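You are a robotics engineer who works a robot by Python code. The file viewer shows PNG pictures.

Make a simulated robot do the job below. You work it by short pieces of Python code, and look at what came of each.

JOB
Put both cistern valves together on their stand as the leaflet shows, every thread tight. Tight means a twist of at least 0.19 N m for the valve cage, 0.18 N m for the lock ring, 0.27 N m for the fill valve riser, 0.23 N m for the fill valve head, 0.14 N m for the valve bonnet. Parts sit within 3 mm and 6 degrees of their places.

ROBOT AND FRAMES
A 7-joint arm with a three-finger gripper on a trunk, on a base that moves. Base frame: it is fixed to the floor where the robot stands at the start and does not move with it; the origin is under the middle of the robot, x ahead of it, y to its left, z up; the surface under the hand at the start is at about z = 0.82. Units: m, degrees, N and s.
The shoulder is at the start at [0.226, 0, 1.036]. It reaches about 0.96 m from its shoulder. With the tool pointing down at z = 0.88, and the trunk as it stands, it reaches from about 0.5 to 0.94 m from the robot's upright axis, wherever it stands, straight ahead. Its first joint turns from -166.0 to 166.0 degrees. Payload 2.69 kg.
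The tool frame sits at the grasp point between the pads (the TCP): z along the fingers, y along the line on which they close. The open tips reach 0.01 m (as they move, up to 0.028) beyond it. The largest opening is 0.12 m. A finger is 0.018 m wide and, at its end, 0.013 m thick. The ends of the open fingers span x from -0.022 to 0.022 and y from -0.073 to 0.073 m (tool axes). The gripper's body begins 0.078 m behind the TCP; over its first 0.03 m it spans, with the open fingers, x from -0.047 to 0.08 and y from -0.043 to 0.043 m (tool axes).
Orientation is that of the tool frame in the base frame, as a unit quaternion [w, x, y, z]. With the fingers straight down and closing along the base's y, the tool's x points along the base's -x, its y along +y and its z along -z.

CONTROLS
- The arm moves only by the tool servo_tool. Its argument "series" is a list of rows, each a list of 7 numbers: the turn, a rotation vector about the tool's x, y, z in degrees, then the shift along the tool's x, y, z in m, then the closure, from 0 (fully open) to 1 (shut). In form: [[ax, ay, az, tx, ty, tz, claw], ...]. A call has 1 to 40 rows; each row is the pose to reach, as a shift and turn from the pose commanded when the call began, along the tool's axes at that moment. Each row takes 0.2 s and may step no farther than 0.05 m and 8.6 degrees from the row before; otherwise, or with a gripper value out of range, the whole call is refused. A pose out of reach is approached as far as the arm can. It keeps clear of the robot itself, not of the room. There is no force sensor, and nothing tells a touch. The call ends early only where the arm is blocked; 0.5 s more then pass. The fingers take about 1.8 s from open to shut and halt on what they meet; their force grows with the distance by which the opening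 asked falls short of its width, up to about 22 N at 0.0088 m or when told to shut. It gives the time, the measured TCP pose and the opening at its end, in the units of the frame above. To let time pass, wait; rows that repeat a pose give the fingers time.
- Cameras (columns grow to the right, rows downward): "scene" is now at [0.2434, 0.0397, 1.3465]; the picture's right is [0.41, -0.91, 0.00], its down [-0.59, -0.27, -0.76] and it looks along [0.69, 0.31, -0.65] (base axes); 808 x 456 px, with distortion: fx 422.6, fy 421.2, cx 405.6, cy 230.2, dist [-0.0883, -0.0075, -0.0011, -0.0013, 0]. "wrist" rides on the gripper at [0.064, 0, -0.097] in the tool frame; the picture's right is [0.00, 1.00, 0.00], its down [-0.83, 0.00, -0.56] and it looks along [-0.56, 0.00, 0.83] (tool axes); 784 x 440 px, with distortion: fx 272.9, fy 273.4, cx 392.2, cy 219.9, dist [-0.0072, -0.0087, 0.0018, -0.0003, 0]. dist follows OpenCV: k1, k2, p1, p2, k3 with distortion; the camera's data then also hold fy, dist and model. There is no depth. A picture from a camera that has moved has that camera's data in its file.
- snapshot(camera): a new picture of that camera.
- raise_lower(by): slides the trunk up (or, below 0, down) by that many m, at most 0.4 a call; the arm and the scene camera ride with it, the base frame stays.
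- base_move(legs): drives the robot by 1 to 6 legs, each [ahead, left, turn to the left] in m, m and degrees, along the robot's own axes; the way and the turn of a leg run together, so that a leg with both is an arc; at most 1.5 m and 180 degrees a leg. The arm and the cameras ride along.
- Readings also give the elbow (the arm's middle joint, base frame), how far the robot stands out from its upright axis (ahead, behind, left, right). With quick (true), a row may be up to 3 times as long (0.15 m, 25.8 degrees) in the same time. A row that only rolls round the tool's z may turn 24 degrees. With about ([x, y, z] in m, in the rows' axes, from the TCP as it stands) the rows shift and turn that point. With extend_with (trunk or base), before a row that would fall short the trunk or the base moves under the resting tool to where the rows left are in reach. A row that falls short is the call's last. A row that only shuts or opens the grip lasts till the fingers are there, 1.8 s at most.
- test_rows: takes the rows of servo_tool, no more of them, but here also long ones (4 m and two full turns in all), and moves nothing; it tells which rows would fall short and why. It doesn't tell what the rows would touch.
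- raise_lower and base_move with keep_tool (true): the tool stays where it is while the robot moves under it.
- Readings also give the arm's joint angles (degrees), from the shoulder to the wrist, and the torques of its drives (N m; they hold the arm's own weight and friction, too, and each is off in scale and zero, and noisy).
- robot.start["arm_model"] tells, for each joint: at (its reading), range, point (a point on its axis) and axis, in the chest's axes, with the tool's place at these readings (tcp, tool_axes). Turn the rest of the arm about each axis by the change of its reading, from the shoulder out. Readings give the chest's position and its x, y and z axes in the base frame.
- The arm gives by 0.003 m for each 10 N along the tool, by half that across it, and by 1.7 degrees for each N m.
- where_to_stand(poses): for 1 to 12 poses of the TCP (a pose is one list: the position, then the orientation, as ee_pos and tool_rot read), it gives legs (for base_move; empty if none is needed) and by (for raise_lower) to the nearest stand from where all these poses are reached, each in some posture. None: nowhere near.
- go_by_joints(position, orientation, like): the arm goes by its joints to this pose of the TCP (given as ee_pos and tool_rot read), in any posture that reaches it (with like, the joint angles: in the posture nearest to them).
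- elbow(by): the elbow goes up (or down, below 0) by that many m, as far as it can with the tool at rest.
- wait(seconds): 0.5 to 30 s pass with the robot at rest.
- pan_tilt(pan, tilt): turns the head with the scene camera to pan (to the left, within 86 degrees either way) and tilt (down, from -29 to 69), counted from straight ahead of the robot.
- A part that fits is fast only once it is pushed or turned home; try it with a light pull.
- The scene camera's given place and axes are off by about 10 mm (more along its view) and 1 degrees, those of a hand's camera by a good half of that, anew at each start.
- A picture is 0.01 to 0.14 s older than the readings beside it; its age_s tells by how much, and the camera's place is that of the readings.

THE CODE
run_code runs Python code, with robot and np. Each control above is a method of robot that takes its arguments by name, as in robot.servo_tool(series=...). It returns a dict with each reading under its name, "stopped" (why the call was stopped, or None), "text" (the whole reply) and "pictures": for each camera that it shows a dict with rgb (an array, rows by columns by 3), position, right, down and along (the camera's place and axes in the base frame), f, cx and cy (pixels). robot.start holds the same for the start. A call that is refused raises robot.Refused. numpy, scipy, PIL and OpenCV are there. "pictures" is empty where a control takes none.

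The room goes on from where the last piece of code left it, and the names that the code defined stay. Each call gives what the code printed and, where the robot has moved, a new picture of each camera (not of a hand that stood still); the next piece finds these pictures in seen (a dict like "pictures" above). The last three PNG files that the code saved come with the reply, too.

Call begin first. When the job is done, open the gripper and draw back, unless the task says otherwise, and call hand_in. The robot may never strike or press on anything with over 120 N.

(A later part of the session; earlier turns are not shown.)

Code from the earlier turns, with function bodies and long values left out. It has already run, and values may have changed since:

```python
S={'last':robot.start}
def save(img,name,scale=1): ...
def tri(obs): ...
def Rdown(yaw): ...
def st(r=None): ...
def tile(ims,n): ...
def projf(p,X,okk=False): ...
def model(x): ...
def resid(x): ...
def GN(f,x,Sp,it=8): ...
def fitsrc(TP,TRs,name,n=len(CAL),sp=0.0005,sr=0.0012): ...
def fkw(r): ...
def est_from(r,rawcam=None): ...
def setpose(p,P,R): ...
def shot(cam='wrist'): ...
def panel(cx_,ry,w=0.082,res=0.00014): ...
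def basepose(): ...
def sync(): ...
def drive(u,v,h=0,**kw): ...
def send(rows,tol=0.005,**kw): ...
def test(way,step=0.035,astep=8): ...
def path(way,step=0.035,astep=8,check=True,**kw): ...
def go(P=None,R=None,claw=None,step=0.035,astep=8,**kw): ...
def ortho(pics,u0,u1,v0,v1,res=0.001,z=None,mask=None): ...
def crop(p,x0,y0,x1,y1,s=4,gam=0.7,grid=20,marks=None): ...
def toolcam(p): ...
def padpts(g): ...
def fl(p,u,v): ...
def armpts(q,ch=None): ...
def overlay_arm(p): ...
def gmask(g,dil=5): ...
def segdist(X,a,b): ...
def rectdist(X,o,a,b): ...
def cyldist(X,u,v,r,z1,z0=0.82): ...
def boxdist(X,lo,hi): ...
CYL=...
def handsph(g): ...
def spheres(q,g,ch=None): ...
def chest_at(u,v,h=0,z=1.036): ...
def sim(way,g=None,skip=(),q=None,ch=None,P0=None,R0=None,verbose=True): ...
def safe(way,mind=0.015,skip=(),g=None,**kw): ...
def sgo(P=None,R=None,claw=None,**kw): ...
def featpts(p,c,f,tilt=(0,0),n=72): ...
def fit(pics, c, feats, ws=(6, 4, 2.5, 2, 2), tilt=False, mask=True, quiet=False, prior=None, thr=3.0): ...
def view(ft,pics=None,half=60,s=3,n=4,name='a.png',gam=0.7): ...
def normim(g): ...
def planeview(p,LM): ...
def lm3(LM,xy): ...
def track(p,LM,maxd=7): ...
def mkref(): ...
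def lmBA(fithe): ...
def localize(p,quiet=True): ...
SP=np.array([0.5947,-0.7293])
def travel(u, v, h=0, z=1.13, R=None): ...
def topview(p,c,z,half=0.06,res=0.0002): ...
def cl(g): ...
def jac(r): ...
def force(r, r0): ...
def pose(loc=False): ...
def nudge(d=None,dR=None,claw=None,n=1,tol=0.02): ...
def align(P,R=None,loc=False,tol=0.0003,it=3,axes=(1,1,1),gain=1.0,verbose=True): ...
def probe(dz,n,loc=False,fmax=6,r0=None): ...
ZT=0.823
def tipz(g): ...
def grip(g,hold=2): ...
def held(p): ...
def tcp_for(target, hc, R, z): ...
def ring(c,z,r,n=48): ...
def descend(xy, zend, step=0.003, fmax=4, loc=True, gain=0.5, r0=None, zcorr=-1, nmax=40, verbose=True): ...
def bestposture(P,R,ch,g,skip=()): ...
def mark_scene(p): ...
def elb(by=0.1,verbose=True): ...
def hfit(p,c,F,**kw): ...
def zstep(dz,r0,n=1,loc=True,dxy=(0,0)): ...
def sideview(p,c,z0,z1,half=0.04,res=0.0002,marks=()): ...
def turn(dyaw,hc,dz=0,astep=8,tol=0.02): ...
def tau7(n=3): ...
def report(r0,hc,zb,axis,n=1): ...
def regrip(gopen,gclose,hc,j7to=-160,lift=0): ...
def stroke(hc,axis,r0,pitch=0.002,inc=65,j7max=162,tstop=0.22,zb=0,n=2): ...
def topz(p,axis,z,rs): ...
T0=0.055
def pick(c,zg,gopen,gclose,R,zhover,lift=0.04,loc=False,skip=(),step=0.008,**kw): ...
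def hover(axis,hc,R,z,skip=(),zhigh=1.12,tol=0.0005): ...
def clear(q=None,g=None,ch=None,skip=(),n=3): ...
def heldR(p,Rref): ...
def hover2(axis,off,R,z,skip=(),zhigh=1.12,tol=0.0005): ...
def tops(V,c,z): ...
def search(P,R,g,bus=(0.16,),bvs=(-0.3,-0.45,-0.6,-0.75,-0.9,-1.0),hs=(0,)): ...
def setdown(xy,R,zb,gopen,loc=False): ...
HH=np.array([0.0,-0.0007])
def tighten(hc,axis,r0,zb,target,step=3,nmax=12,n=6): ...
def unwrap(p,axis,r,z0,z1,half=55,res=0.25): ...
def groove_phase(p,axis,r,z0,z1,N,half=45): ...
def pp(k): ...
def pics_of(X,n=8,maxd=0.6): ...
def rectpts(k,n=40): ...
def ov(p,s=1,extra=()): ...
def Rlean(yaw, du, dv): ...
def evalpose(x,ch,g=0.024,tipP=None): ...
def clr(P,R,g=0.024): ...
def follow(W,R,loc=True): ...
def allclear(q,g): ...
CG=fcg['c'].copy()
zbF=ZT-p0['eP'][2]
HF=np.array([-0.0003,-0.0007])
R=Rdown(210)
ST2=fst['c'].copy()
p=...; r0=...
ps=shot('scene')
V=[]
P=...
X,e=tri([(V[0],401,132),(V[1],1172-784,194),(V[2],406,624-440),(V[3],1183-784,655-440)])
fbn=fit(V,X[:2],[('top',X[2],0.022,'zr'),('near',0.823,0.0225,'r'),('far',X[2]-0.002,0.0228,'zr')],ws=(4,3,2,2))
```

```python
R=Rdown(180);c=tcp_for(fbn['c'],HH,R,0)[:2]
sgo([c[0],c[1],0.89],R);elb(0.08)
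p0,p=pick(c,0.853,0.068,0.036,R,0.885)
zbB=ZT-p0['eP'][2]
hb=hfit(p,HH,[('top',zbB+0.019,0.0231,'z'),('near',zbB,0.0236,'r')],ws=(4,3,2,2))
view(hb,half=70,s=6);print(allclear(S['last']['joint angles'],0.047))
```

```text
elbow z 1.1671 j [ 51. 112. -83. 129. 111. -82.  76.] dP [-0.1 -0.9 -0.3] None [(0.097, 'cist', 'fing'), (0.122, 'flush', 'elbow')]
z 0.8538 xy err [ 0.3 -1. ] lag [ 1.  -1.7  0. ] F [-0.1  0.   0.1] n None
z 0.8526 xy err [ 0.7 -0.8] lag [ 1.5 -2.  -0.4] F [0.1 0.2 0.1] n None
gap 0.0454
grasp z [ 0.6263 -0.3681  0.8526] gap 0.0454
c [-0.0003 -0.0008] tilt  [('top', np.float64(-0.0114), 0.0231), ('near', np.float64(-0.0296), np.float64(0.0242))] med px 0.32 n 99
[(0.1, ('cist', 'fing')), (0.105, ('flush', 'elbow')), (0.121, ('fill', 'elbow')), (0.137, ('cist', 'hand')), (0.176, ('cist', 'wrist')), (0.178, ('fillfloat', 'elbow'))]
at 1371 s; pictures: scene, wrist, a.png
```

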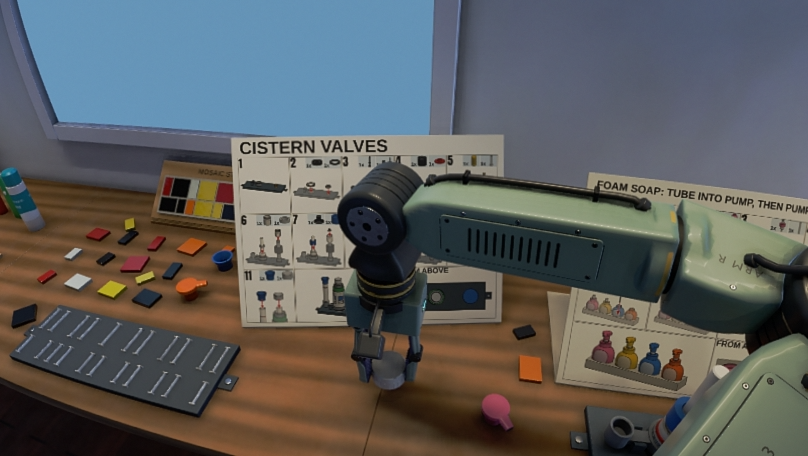

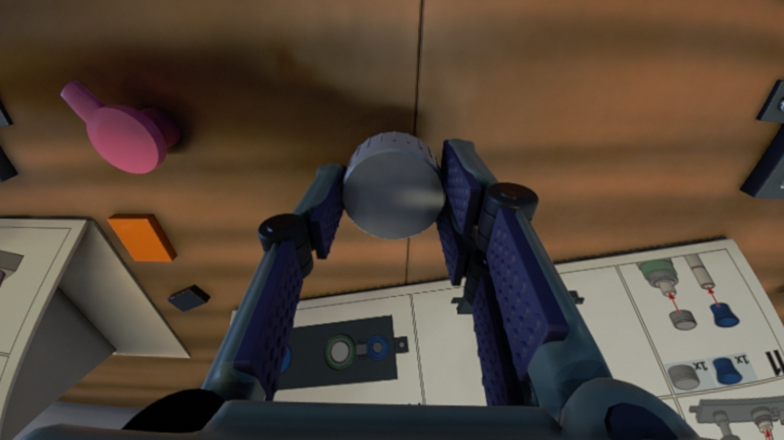

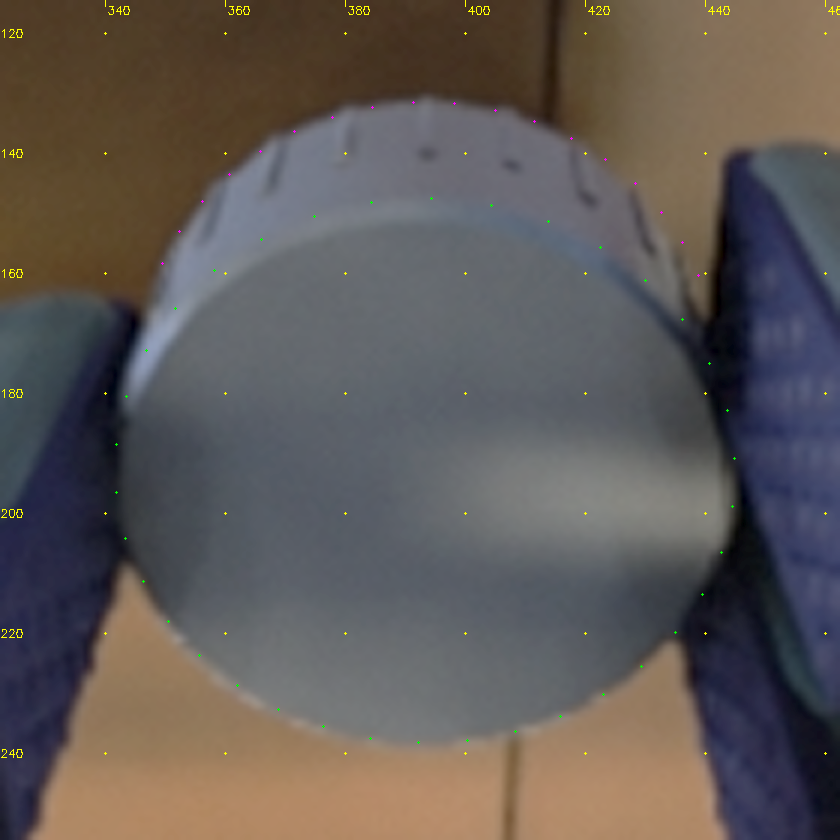

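```python
HB=np.array([0.0,-0.0007])
travel(0.03,-0.95,R=Rdown(180))
NH=np.array([0.5941,-0.8439])
P=np.r_[NH,1.10]
safe([(P,Rdown(260),None),(P,Rdown(340),None),(P,Rdown(410),None)],skip=('fill',));print(S['last']['joint angles'])
R=Rdown(410)
P=tcp_for(NH,HB,R,1.026-zbB);go(P);p=align(P,R,loc=True,gain=0.7,it=3)
r0=S['last']
p=descend(P[:2],1.016-zbB,0.004,fmax=3.5,loc=True,gain=0.5,r0=r0)
p=descend(P[:2],1.002-zbB,0.0012,fmax=3.5,loc=True,gain=0.4,r0=r0,zcorr=1.012-zbB)
print('bottom',p['eP'][2]+zbB)
```

```text
t 1378.0 P [ 0.6132 -0.8636  1.1262] yaw 179.4 zax [-0.002  0.001 -1.   ] gap 0.0454 stop None
   j [48.1, 119.6, -58.2, 103.3, 128.6, -109.5, 69.9] tau [0.26, 12.84, 8.13, -4.04, 0.35, -0.05, 0.05] base [ 0.02  -0.944] -1.5 elb [ 0.467 -1.164  1.223] trunk [-0.605, 0.008]
[41.8, 111.3, -54.7, 109.2, 124.2, -112.9, -150.2]
  align err [1.4  0.37 0.21] 0.12 nloc 83
  align err [ 0.15  0.32 -0.39] 0.16 nloc 83
  align err [-0.02  0.23 -0.28] 0.14 nloc 83
z 1.0516 xy err [-0.5 -0.3] lag [-1.6 -0.9  0.1] F [-0.1  0.2  0.5] n 83
z 1.0477 xy err [-0.6  1. ] lag [-1.9  0.2  0.3] F [-0.4 -0.4  0.9] n 81
z 1.0452 xy err [-0.6  1. ] lag [-2.2  0.7 -0.1] F [-0.2 -0.2 -0.1] n 81
z 1.0442 xy err [-0.3 -0. ] lag [-2.1  0.1  0.1] F [ 0.2 -0.2  0.1] n 81
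z 1.0424 xy err [ 0.1 -0.2] lag [-1.8 -0.1 -0.5] F [-0.9 -0.7  1.2] n 80
z 1.0424 xy err [ 0.  -0.3] lag [-1.9 -0.3  0.7] F [-0.3 -0.2  3.2] n 80
z 1.0424 xy err [ 0.1 -0.3] lag [-1.8 -0.4  1.9] F [-2.7  0.1  6.1] n 80
contact
bottom 1.01282574655569
at 1391 s; pictures: scene, wrist
```

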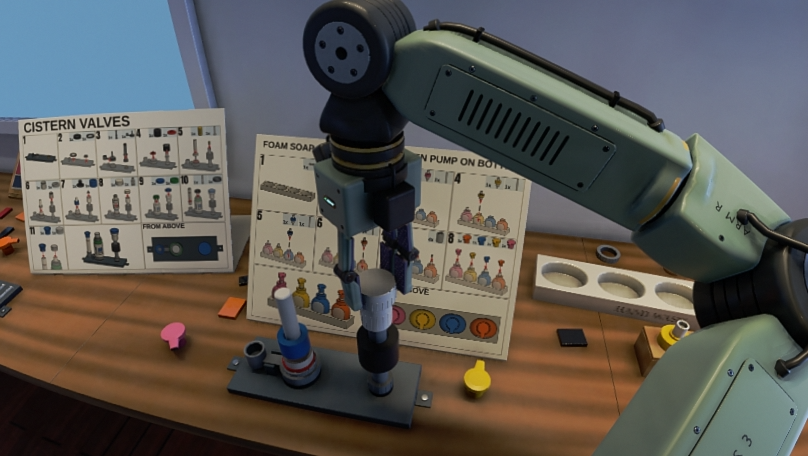

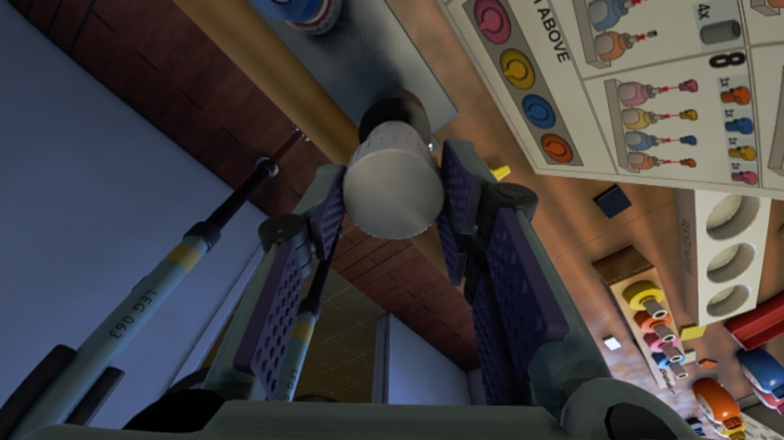

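```python
for d in ((0.001,0),(-0.001,0.001),(-0.001,-0.001),(0.001,-0.001),(0,0.001)):
    p=zstep(0,r0,1,dxy=d)
save(crop(p,322,100,462,250,6,0.6),'a.png')
ps=shot('scene');save(crop(ps,330,240,430,350,8,0.6),'b.png')
```

```text
cmd 1.0405 est [ 0.5937 -0.8438  1.0424] lag [-2.8 -0.4  1.9] F [-2.4 -0.   5.1] gap 0.0454 n 80
cmd 1.0405 est [ 0.5936 -0.8437  1.0423] lag [-1.8 -1.3  1.8] F [-2.2 -2.6  8.6] gap 0.0454 n 80
cmd 1.0405 est [ 0.5935 -0.8437  1.0424] lag [-1.  -0.4  1.9] F [-0.1 -0.4  8.8] gap 0.0454 n 80
cmd 1.0405 est [ 0.5936 -0.8438  1.0424] lag [-1.8  0.5  1.9] F [-2.5  2.1  7.4] gap 0.0454 n 80
cmd 1.0405 est [ 0.5937 -0.8437  1.0423] lag [-1.8 -0.4  1.8] F [-2.5 -0.   4.2] gap 0.0454 n 80
at 1392 s; pictures: scene, wrist, a.png, b.png
```

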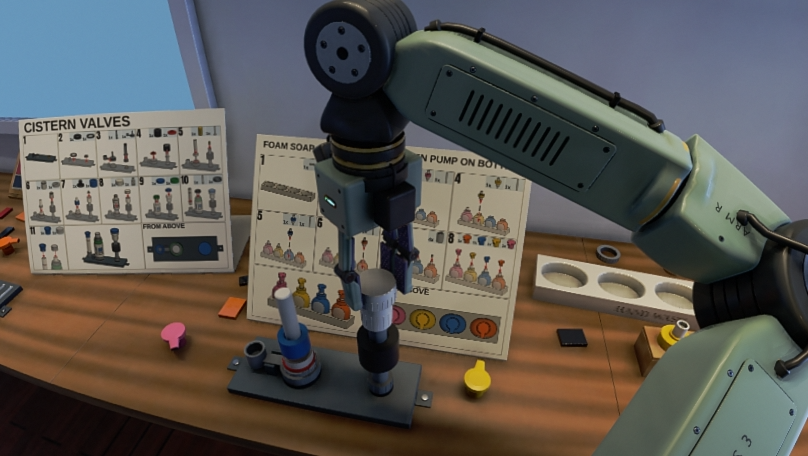

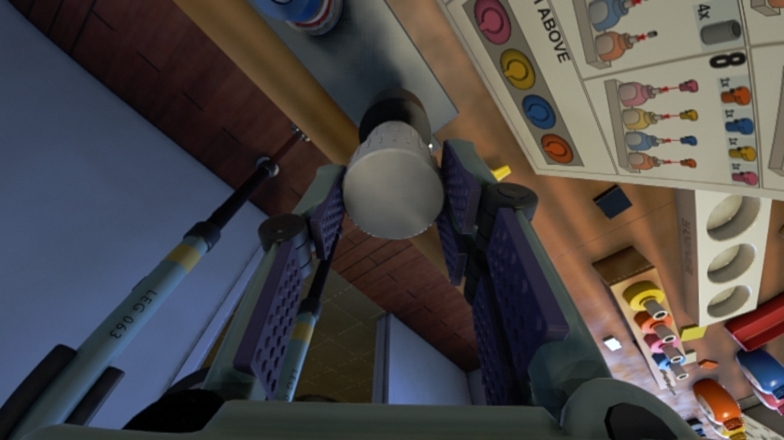

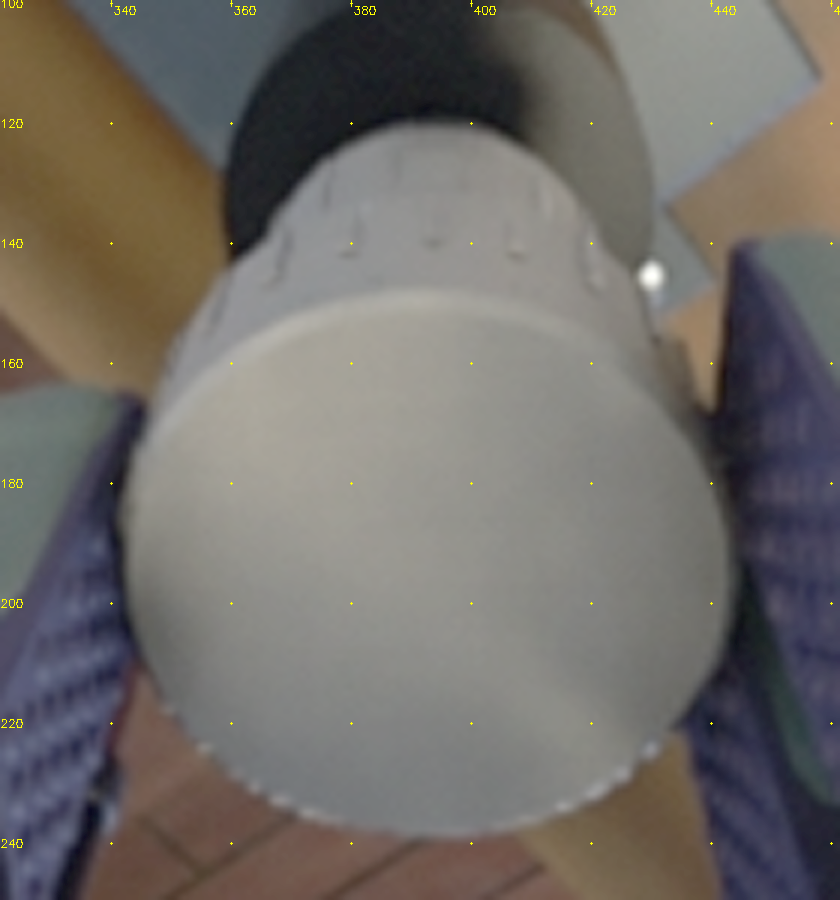

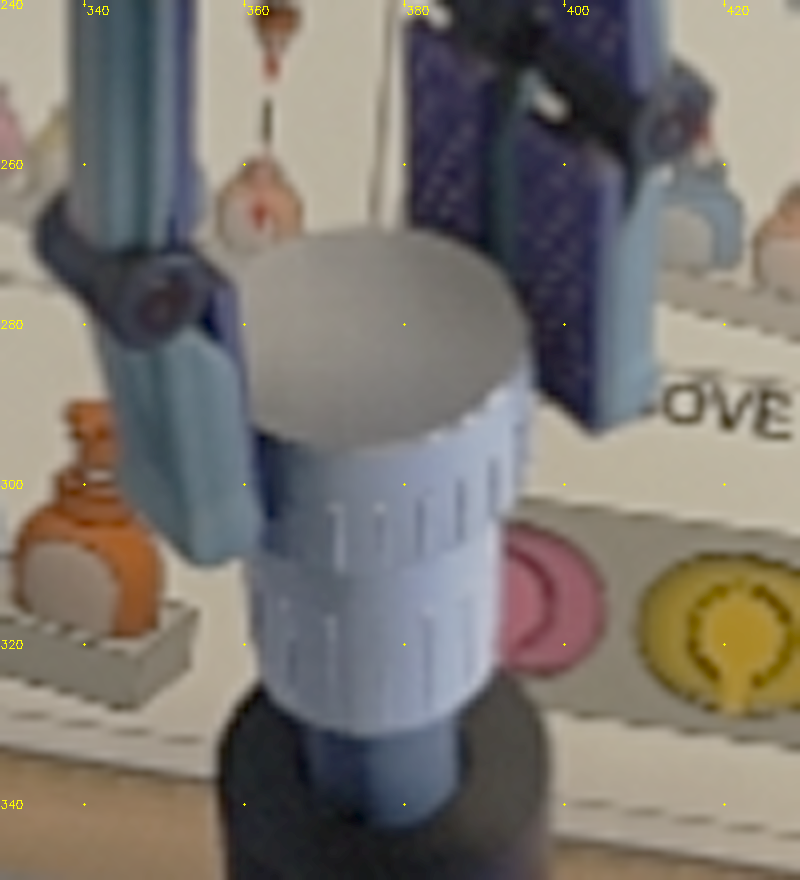

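```python
nudge([-0.0008,0,0])
p,t=stroke(HB,NH,r0,pitch=0.002,inc=62,tstop=0.25,zb=zbB)
```

```text
j7 -148.6 yaw 49.9 ylag -0.11 bottom 1.0127 ax err [ 0.  -0.2] zlag 1.8 F [ 0.  -1.5  5.1] t7 0.100 gap 0.0454 n 80
j7 -92.6 yaw 348.4 ylag 0.35 bottom 1.0131 ax err [-0.2 -0.5] zlag 2.5 F [-3.3 -0.7  4. ] t7 0.095 gap 0.0454 n 26
j7 -30.4 yaw 286.3 ylag 0.26 bottom 1.0127 ax err [-0.4 -0.2] zlag 2.5 F [-4.3  1.4  4.1] t7 0.115 gap 0.0454 n 142
j7 31.7 yaw 224.3 ylag 0.29 bottom 1.0122 ax err [-0.3  0.3] zlag 2.3 F [-0.6 -1.   4.6] t7 0.105 gap 0.0454 n 188
j7 94.1 yaw 162.3 ylag 0.21 bottom 1.0115 ax err [0.4 0.1] zlag 2.0 F [-0.8 -0.7  4.5] t7 0.085 gap 0.0454 n 155
j7 154.3 yaw 100.3 ylag 0.21 bottom 1.0111 ax err [-0.  -0.1] zlag 1.9 F [ 1.9 -2.2  7.7] t7 0.115 gap 0.0454 n 95
j7 161.0 yaw 92.5 ylag 0.20 bottom 1.0110 ax err [-0.  -0.2] zlag 1.8 F [-0.5 -2.7  4.7] t7 0.095 gap 0.0454 n 100
stroke 318 deg, dz -1.74 mm
at 1406 s; pictures: scene, wrist
```

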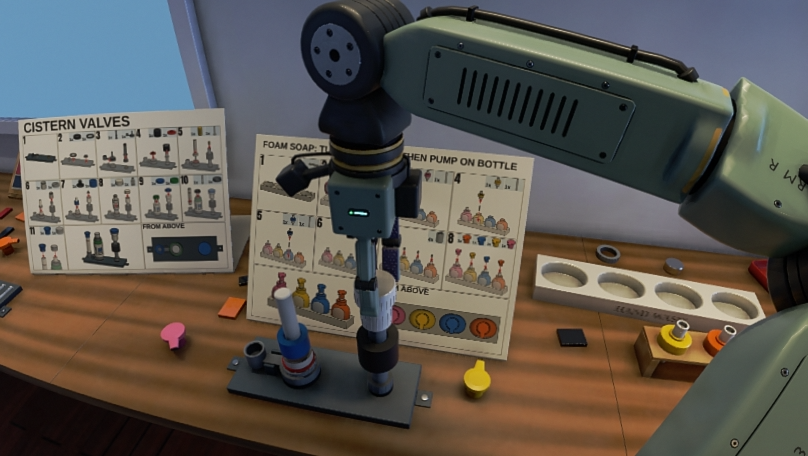

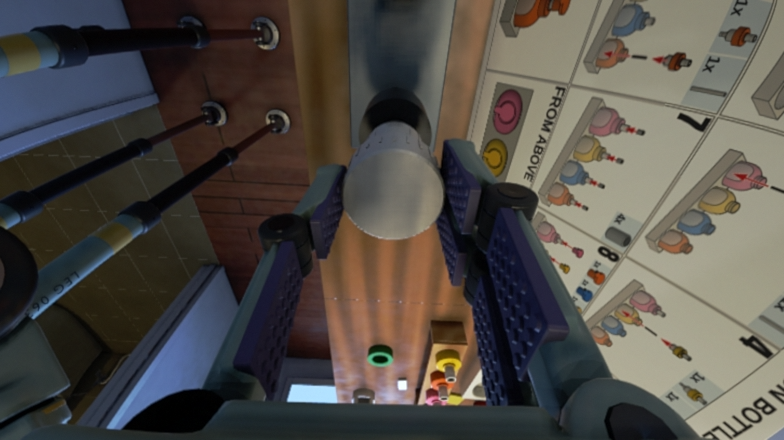

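```python
p=zstep(0.0018,r0,2)
nudge([0,0,-0.0018])
def bonz(p): return topz(p,NH,p['eP'][2]+zbB+0.0185,[0.0229])
print('top',bonz(pose(True)))
for k in range(2):
    r0=regrip(0.062,0.036,HB)
    nudge([0,0,-0.0008])
    p,t=stroke(HB,NH,r0,pitch=0.002,inc=65,tstop=0.2,zb=zbB);print('top',bonz(p))
    if t>0.2: break
```

```text
cmd 1.0405 est [ 0.5934 -0.8441  1.0406] lag [-1.1 -0.3  0.1] F [-0.1 -2.4  0. ] gap 0.0454 n 100
cmd 1.0423 est [ 0.5934 -0.8441  1.0406] lag [-1.1 -0.3 -1.7] F [-0.3 -2.3 -6.8] gap 0.0454 n 100
top 1.0311435846880672
j7 -152.7 yaw 53.2 ylag -0.08 bottom 1.0112 ax err [0.9 0.8] zlag 1.0 F [ 0.1 -0.5  3.5] t7 0.100 gap 0.0451 n 91
j7 -92.2 yaw 348.3 ylag 0.08 bottom 1.0116 ax err [ 1.  -0.8] zlag 1.8 F [ 0.3 -3.7  2.3] t7 0.105 gap 0.0451 n 30
j7 -27.2 yaw 283.2 ylag -0.03 bottom 1.0112 ax err [-0.1 -1.4] zlag 1.8 F [-1.8 -6.4  2.1] t7 0.105 gap 0.0451 n 135
j7 37.5 yaw 218.4 ylag 0.17 bottom 1.0105 ax err [-1.3 -0.4] zlag 1.5 F [-2.4 -1.2  2.1] t7 0.110 gap 0.0451 n 162
j7 102.5 yaw 153.3 ylag 0.10 bottom 1.0099 ax err [-0.6  0.5] zlag 1.2 F [-2.6  1.6  5.5] t7 0.105 gap 0.0451 n 178
j7 160.5 yaw 93.7 ylag -0.05 bottom 1.0095 ax err [0.1 0.9] zlag 1.1 F [-0.4  2.1  5. ] t7 0.095 gap 0.0451 n 97
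stroke 320 deg, dz -1.66 mm
top 1.0296481543650045
j7 -153.4 yaw 54.4 ylag 0.06 bottom 1.0093 ax err [0.6 0.9] zlag 1.7 F [ 3.3 -0.1  7.7] t7 0.030 gap 0.0452 n 92
j7 -93.0 yaw 349.5 ylag 0.16 bottom 1.0093 ax err [ 1.1 -0.4] zlag 2.1 F [ 1.3 -5.5  5.5] t7 0.145 gap 0.0452 n 24
j7 -28.3 yaw 284.8 ylag 0.45 bottom 1.0091 ax err [ 0.  -1.2] zlag 2.3 F [ 1.  -7.1  8.1] t7 0.085 gap 0.0452 n 135
j7 36.9 yaw 219.5 ylag 0.20 bottom 1.0085 ax err [-1.1 -0.5] zlag 2.0 F [-1.8 -4.1  5.6] t7 0.110 gap 0.0452 n 166
j7 101.7 yaw 154.8 ylag 0.46 bottom 1.0078 ax err [-0.6  0.4] zlag 1.7 F [-2.4 -1.4  5.4] t7 0.110 gap 0.0452 n 174
j7 160.5 yaw 94.4 ylag 0.32 bottom 1.0073 ax err [-0.2  1. ] zlag 1.5 F [ 0.4 -0.7  7.6] t7 0.105 gap 0.0452 n 94
stroke 320 deg, dz -1.96 mm
top 1.0276276523042478
at 1458 s; pictures: scene, wrist
```

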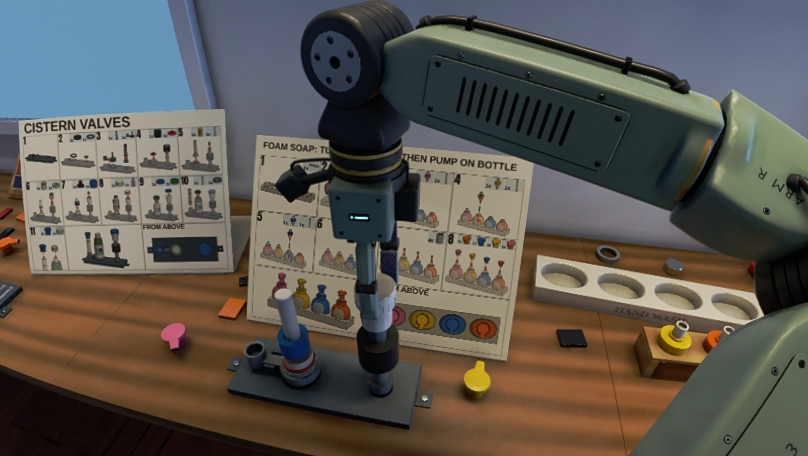

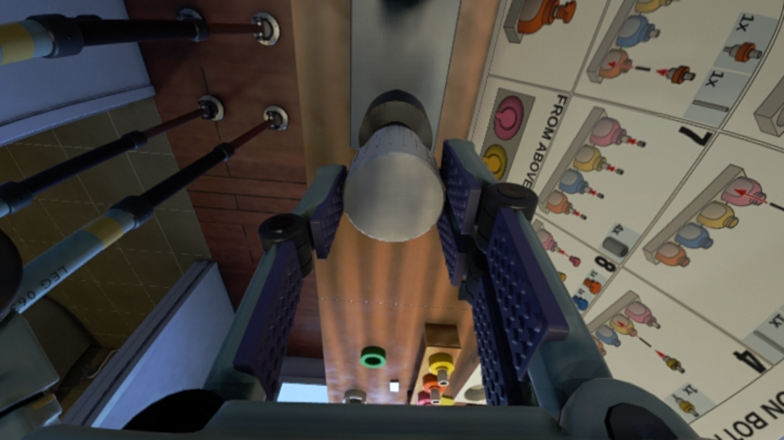

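```python
def stroke2(hc,axis,r0,zb,tstop,inc=24,j7max=162,pitch=0.002,verbose=True):
    ts=[];z0=pose(True)['eP'][2];tot=0
    while True:
        d=min(inc,j7max-S['last']['joint angles'][6])
        if d<4: break
        r=turn(-d,hc,-pitch*d/360);tot+=d;ts.append(r['joint torques'][6]-T0)
        if ts[-1]>tstop: break
    p,t=report(r0,hc,zb,axis,1);print('turned %.0f dz %.2f'%(tot,(p['eP'][2]-z0)*1e3),np.round(ts,2));return p,ts
for k in range(2):
    r0=regrip(0.062,0.036,HB)
    p,ts=stroke2(HB,NH,r0,zbB,0.16);print('top',bonz(p))
    if ts[-1]>0.16: break
```

```text
j7 -38.9 yaw 295.1 ylag 0.47 bottom 1.0047 ax err [ 0.2 -1.1] zlag -0.4 F [-0.8 -2.8 -1.9] t7 0.260 gap 0.0451 n 150
turned 120 dz 0.08 [0.09 0.03 0.06 0.02 0.2 ]
top 1.0271785906145219
at 1474 s; pictures: scene, wrist
```

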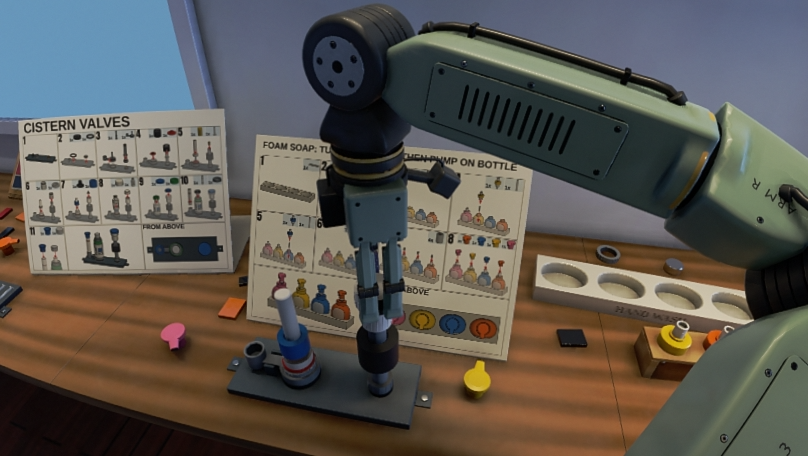

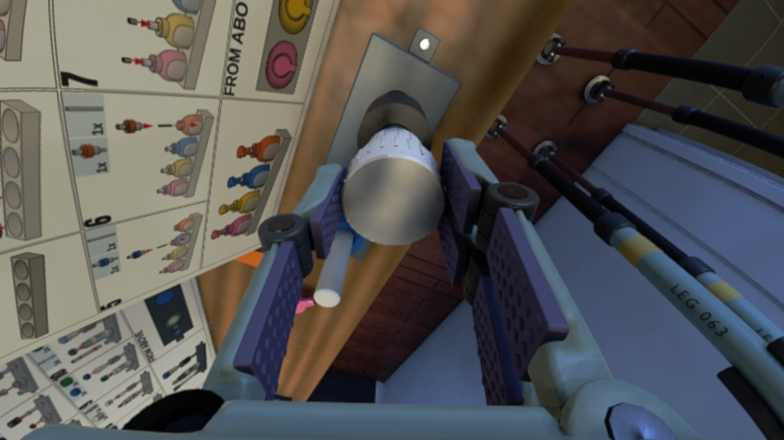

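```python
def tseries(n=5):
    t=[S['last']['joint torques'][6]]
    for i in range(n-1): S['last']=robot.wait(seconds=0.5);t.append(S['last']['joint torques'][6])
    return np.array(t)-T0
print(tseries(6).round(2))
for i in range(4):
    turn(-7,HB);t=tseries(5);print(S['last']['joint angles'][6],t.round(2),t.mean().round(3))
    if t.mean()>0.22: break
p=pose(True);print('top',bonz(p))
```

```text
[0.2  0.24 0.16 0.18 0.16 0.16]
-31.7 [0.22 0.18 0.14 0.1  0.09] 0.143
-24.7 [0.26 0.24 0.23 0.18 0.15] 0.213
-18.5 [0.34 0.3  0.2  0.22 0.24] 0.261
top 1.026721567932208
at 1485 s; pictures: scene, wrist
```

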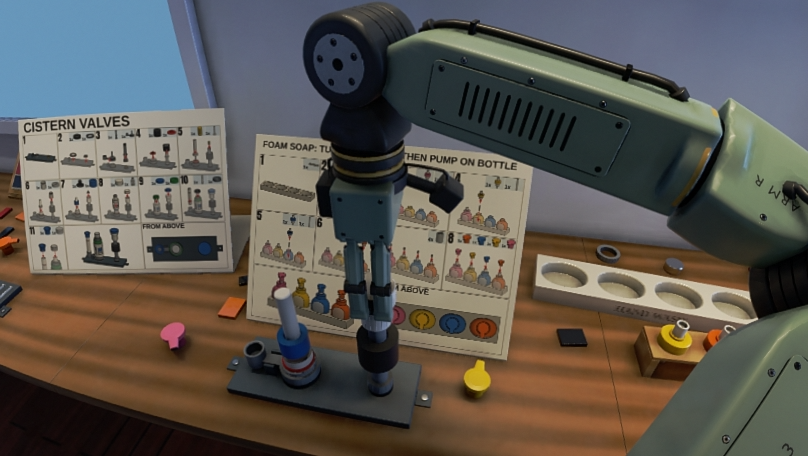

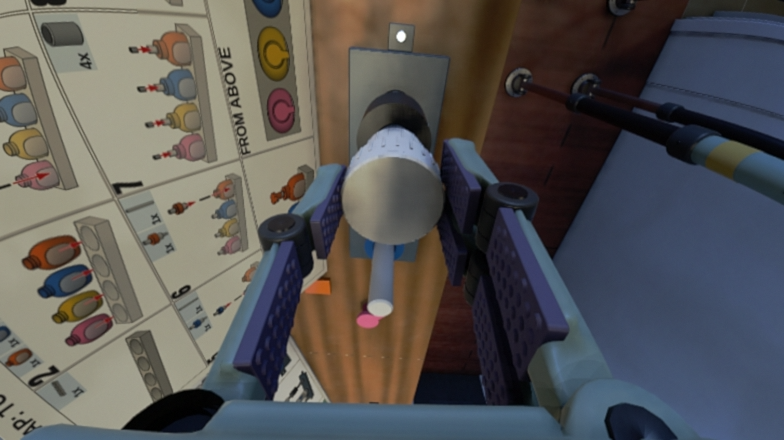

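```python
grip(0.065);nudge([0,0,0.045],n=4)
CYL['fill']=(0.594,-0.844,0.024,1.028)
CYL['flushfloat']=(SP[0],SP[1],0.021,0.92)
travel(0.03,-1.62,R=Rdown(180))
S['last']=robot.pan_tilt(pan=12,tilt=42)
V=[]
for P,yaw in (([0.57,-1.527,1.02],180),([0.54,-1.55,1.0],240),([0.54,-1.50,1.0],120),([0.556,-1.527,0.985],180)):
    sgo(P,Rdown(yaw),cl(0.08));V.append(pose())
fcg=fit(V,CG,[('top',0.9382,0.016,'zr'),('top',0.939,0.0104,'zr'),('top',0.904,0.028,'zr'),('near',0.823,0.028,'r')],ws=(4,3,2,2))
view(fcg,half=75,s=3,n=4)
```

```text
gap 0.0653
t 1496.6 P [ 0.6091 -1.5373  1.1302] yaw 179.6 zax [ 0.003 -0.003 -1.   ] gap 0.0653 stop None
   j [48.4, 120.6, -57.1, 104.6, 129.9, -108.9, 70.9] tau [0.6, 12.23, 8.23, -4.44, 0.37, 0.03, 0.11] base [ 0.032 -1.624] -2.0 elb [ 0.472 -1.844  1.227] trunk [-0.605, 0.008]
c [ 0.5559 -1.5265] tilt  [('top', np.float64(0.9391), np.float64(0.0154)), ('top', np.float64(0.9383), np.float64(0.0105)), ('top', np.float64(0.9039), np.float64(0.0279)), ('near', 0.823, np.float64(0.0282))] med px 0.46 n 967
at 1506 s; pictures: scene, wrist, a.png
```

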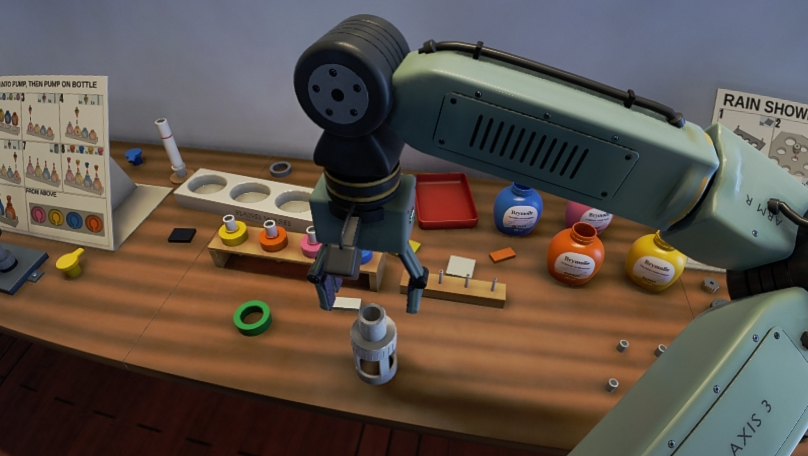

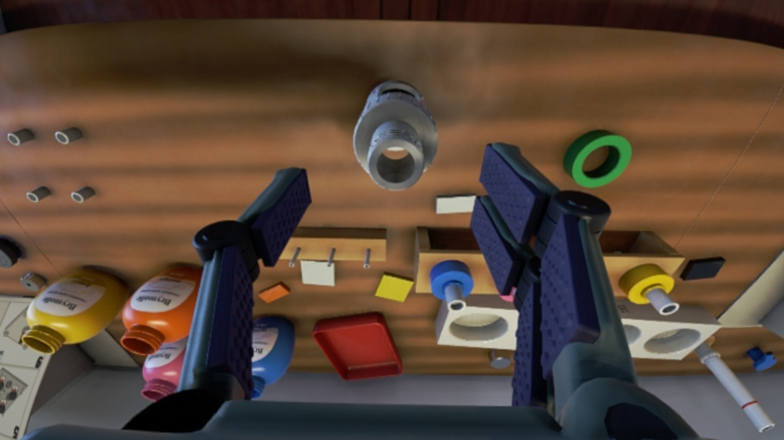

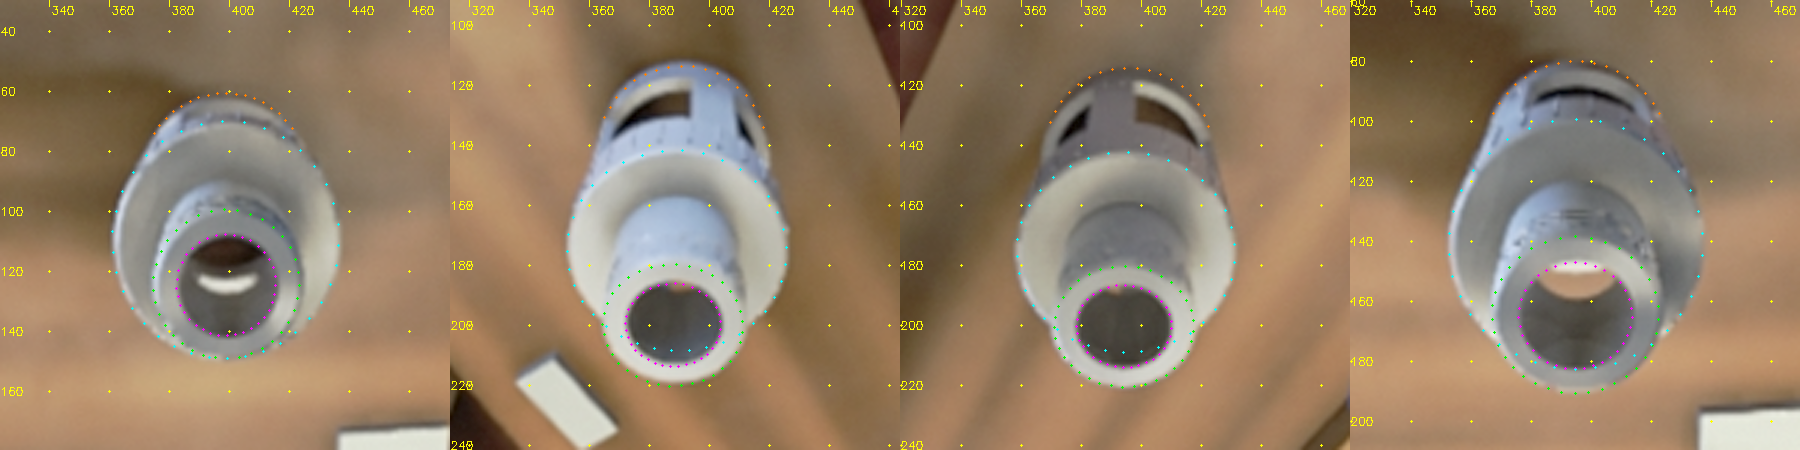

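```python
R=Rdown(180);c=tcp_for(fcg['c'],HH,R,0)[:2]
p0,p=pick(c,0.905,0.078,0.045,R,0.97,skip=('cage',))
zbC=ZT-p0['eP'][2];S['ztilt']=zbC+0.07
hc_=hfit(p,HH,[('top',zbC+0.116,0.0154,'zr'),('top',zbC+0.1155,0.0105,'zr'),('top',zbC+0.081,0.0279,'z'),('near',zbC,0.0282,'')],ws=(4,3,2,2))
hc2=hfit(p,HH,[('top',zbC+0.1158,0.0154,''),('top',zbC+0.1153,0.0105,''),('top',zbC+0.081,0.0279,''),('near',zbC,0.0282,'')],ws=(4,3,2,2),tilt=True)
view(hc2,half=110,s=4)
```

```text
z 0.9048 xy err [-0.1  1. ] lag [-0.2  1.4  0.7] F [-0.1  0.2  1.3] n None
gap 0.0552
grasp z [ 0.556  -1.5267  0.9049] gap 0.0552
c [-0.0002 -0.0006] tilt  [('top', np.float64(0.034), np.float64(0.015)), ('top', np.float64(0.034), np.float64(0.0106)), ('top', np.float64(-0.0016), 0.0279), ('near', np.float64(-0.0819), 0.0282)] med px 0.16 n 236
c [-0.0004 -0.0005] tilt [-0.2 -0.1] [('top', np.float64(0.0339), 0.0154), ('top', np.float64(0.0334), 0.0105), ('top', np.float64(-0.0009), 0.0279), ('near', np.float64(-0.0819), 0.0282)] med px 0.51 n 231
at 1516 s; pictures: scene, wrist, a.png
```

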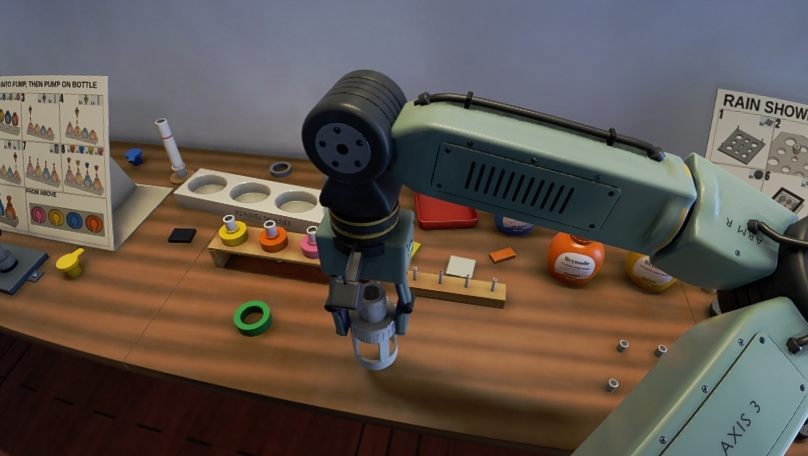

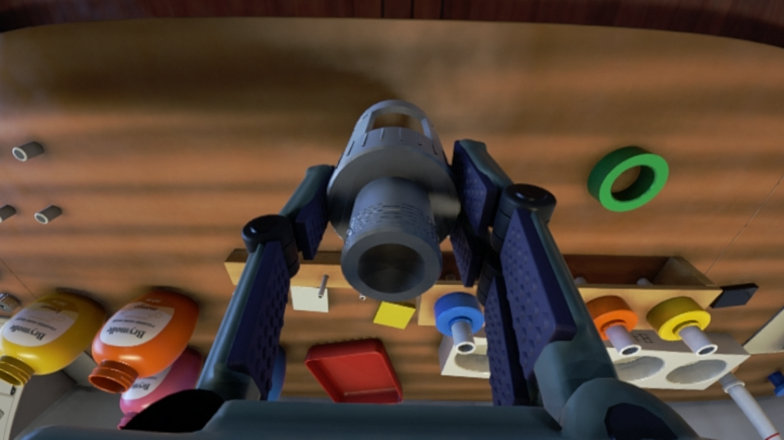

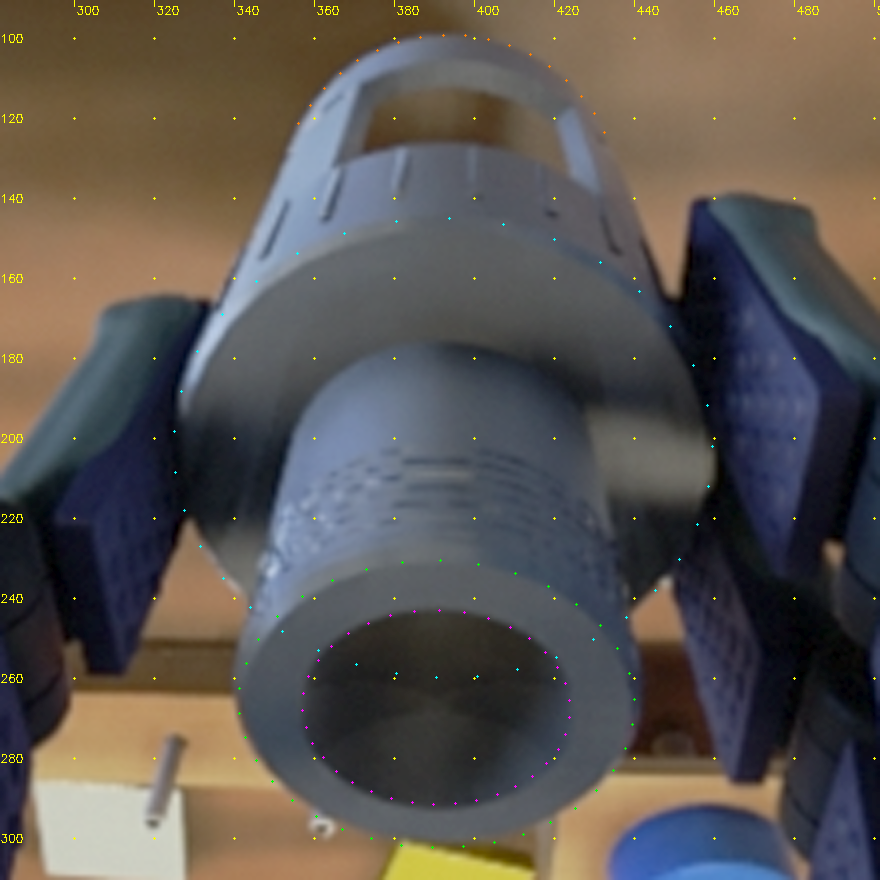

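```python
del CYL['cage'];HCg=np.array([-0.0002,-0.0006])
travel(0.03,-0.85,R=Rdown(180),z=1.135)
S['last']=robot.pan_tilt(pan=12,tilt=36)
R=Rdown(225)
P=np.r_[ST2-R[:2,0]*0.045,1.11];sgo(P,R);pv_=pose(True)
fst=fit([pv_],ST2,[('top',0.9945,0.0085,''),('top',0.9933,0.0099,'')],ws=(3,2,1.5));view(fst,half=40,s=6)
P=tcp_for(fst['c'],HCg,R,1.09);go([P[0],P[1],1.11]);go(P);p=align(P,R,loc=True,gain=0.7,it=2,tol=0.0005)
r0=S['last']
p=descend(P[:2],0.923-zbC,0.01,fmax=4,loc=True,gain=0.5,r0=r0)
```

```text
STOPPED: None err [ 5.5  0.3 -0.1] 0.3
Traceback (most recent call last):
  File "code32", line 7, in travel
    if S['P'][2]<z-0.005: safe([([S['P'][0],S['P'][1],z],None,None)],mind=-1)
                          ~~~~^^^^^^^^^^^^^^^^^^^^^^^^^^^^^^^^^^^^^^^^^^^^^^^
  File "code27", line 5, in safe
    return path(way,**kw)
  File "code21", line 9, in path
    return send(rows,**kw)
  File "code20", line 15, in send
    print('STOPPED:',r['stopped'],'err',((Pe-S['P'])*1000).round(1),round(ae,1));S['aim']=(S['P'],S['R']);sync();raise Stop(r['stopped'])
                                                                                                                 ^^^^^^^^^^^^^^^^^^^^^^^^
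Stop: None
at 1517 s; pictures: scene, wrist
```

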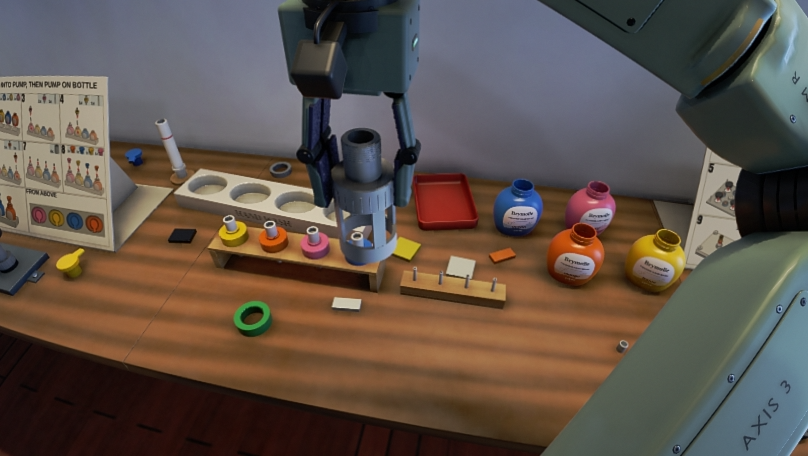

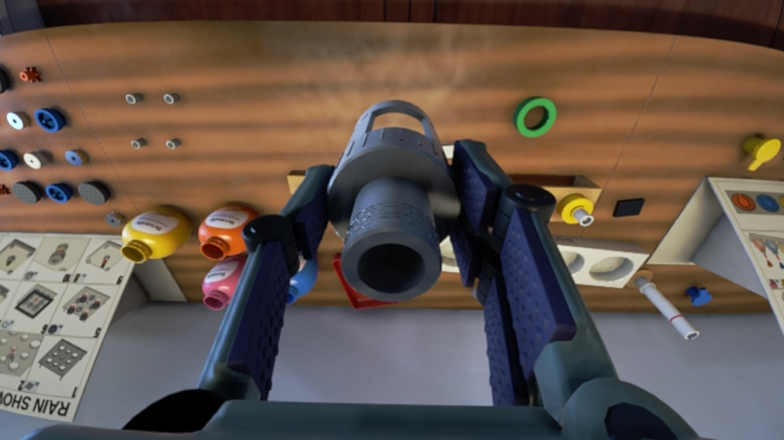

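```python
st()
travel(0.03,-0.85,R=Rdown(180),z=1.133)
S['last']=robot.pan_tilt(pan=12,tilt=36)
R=Rdown(225)
P=np.r_[ST2-R[:2,0]*0.045,1.125];sgo(P,R);pv_=pose(True)
fst=fit([pv_],ST2,[('top',0.9945,0.0085,''),('top',0.9933,0.0099,'')],ws=(3,2,1.5));view(fst,half=40,s=6)
```

```text
t 1517.5 P [ 0.5616 -1.5273  1.1349] yaw -179.8 zax [-0.002  0.001 -1.   ] gap 0.0552 stop None
   j [45.5, 116.1, -49.6, 110.2, 132.0, -113.2, 81.4] tau [0.95, 11.68, 8.04, -3.85, 0.42, 0.05, 0.05] base [ 0.032 -1.624] -2.0 elb [ 0.485 -1.842  1.205] trunk [-0.605, 0.008]
t 1524.7 P [ 0.6088 -0.7622  1.1333] yaw 180.0 zax [ 0.001 -0.003 -1.   ] gap 0.0552 stop None
   j [44.0, 114.3, -53.3, 103.7, 125.7, -115.7, 74.7] tau [0.26, 13.33, 8.58, -3.38, 0.43, -0.02, 0.07] base [ 0.025 -0.845] -1.6 elb [ 0.496 -1.062  1.194] trunk [-0.605, 0.008]
c [ 0.5931 -0.7297] tilt  [('top', 0.9945, 0.0085), ('top', 0.9933, 0.0099)] med px 0.52 n 123
at 1527 s; pictures: scene, wrist, a.png
```

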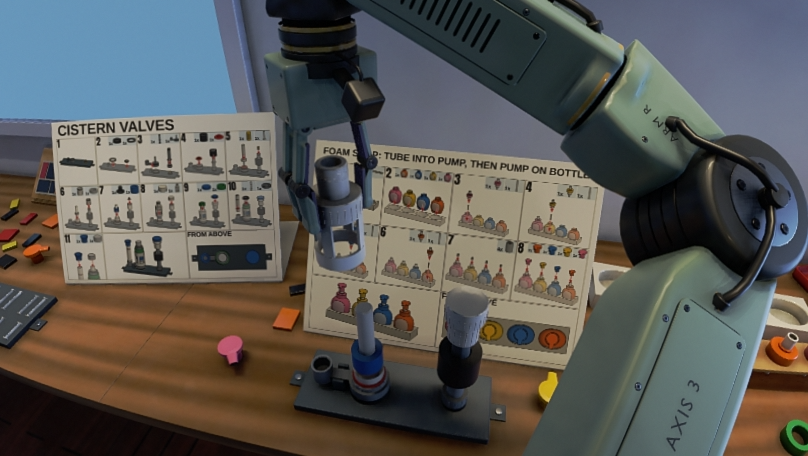

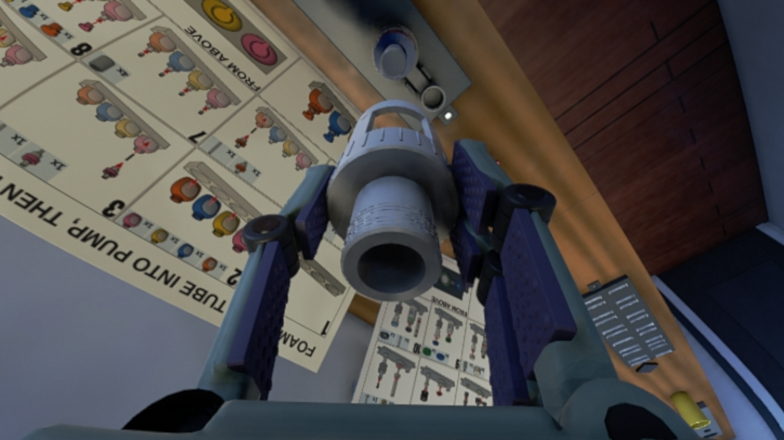

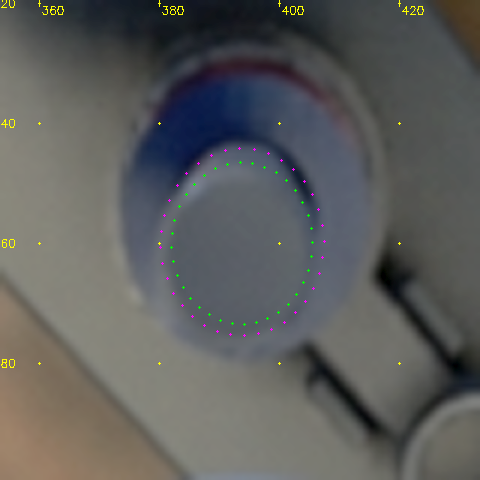

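```python
V=[]
for yaw in (160,225):
    R=Rdown(yaw);P=np.r_[ST2-R[:2,0]*0.045,1.085];sgo(P,R);V.append(pose(True))
fst=fit(V,ST2,[('top',0.9945,0.0085,''),('top',0.9933,0.0099,'')],ws=(3,2,1.5));view(fst,half=40,s=6)
P=tcp_for(fst['c'],HCg,R,1.085);go(P);p=align(P,R,loc=True,gain=0.7,it=2,tol=0.0005)
r0=S['last']
p=descend(P[:2],0.924-zbC,0.01,fmax=4,loc=True,gain=0.5,r0=r0)
```

```text
c [ 0.5952 -0.7291] tilt  [('top', 0.9945, 0.0085), ('top', 0.9933, 0.0099)] med px 0.29 n 227
  align err [ 2.16 -0.03  1.39] 0.19 nloc 163
  align err [-0.22 -0.72 -0.65] 0.11 nloc 166
  align err [-0.22  0.27  0.7 ] 0.12 nloc 165
z 1.0750 xy err [ 0.5 -0.5] lag [-0.8 -0.1 -0.5] F [-0.1  0.3 -0.6] n 159
z 1.0649 xy err [ 0.6 -0.3] lag [-0.5 -0.2 -0.6] F [ 0.9  0.3 -1.2] n 157
z 1.0545 xy err [-0.2  0.5] lag [-1.   0.5 -1. ] F [ 0.3  0.1 -1. ] n 145
z 1.0438 xy err [ 0.  -0.4] lag [-0.8 -0.2 -1.8] F [ 0.6  0.4 -1. ] n 137
z 1.0349 xy err [-0.3 -0.5] lag [-1.2 -0.5 -0.7] F [-0.1 -0.2 -0.3] n 129
z 1.0253 xy err [-0.3 -0.4] lag [-1.3 -0.6 -0.2] F [ 0.4  0.  -1.4] n 119
z 1.0158 xy err [-0.3 -0.3] lag [-1.5 -0.7  0.3] F [ 0.6  0.  -1.1] n 111
z 1.0055 xy err [-2.  -0.8] lag [-3.3 -1.4 -0.2] F [ 0.4  0.  -2. ] n 111
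at 1539 s; pictures: scene, wrist, a.png
```

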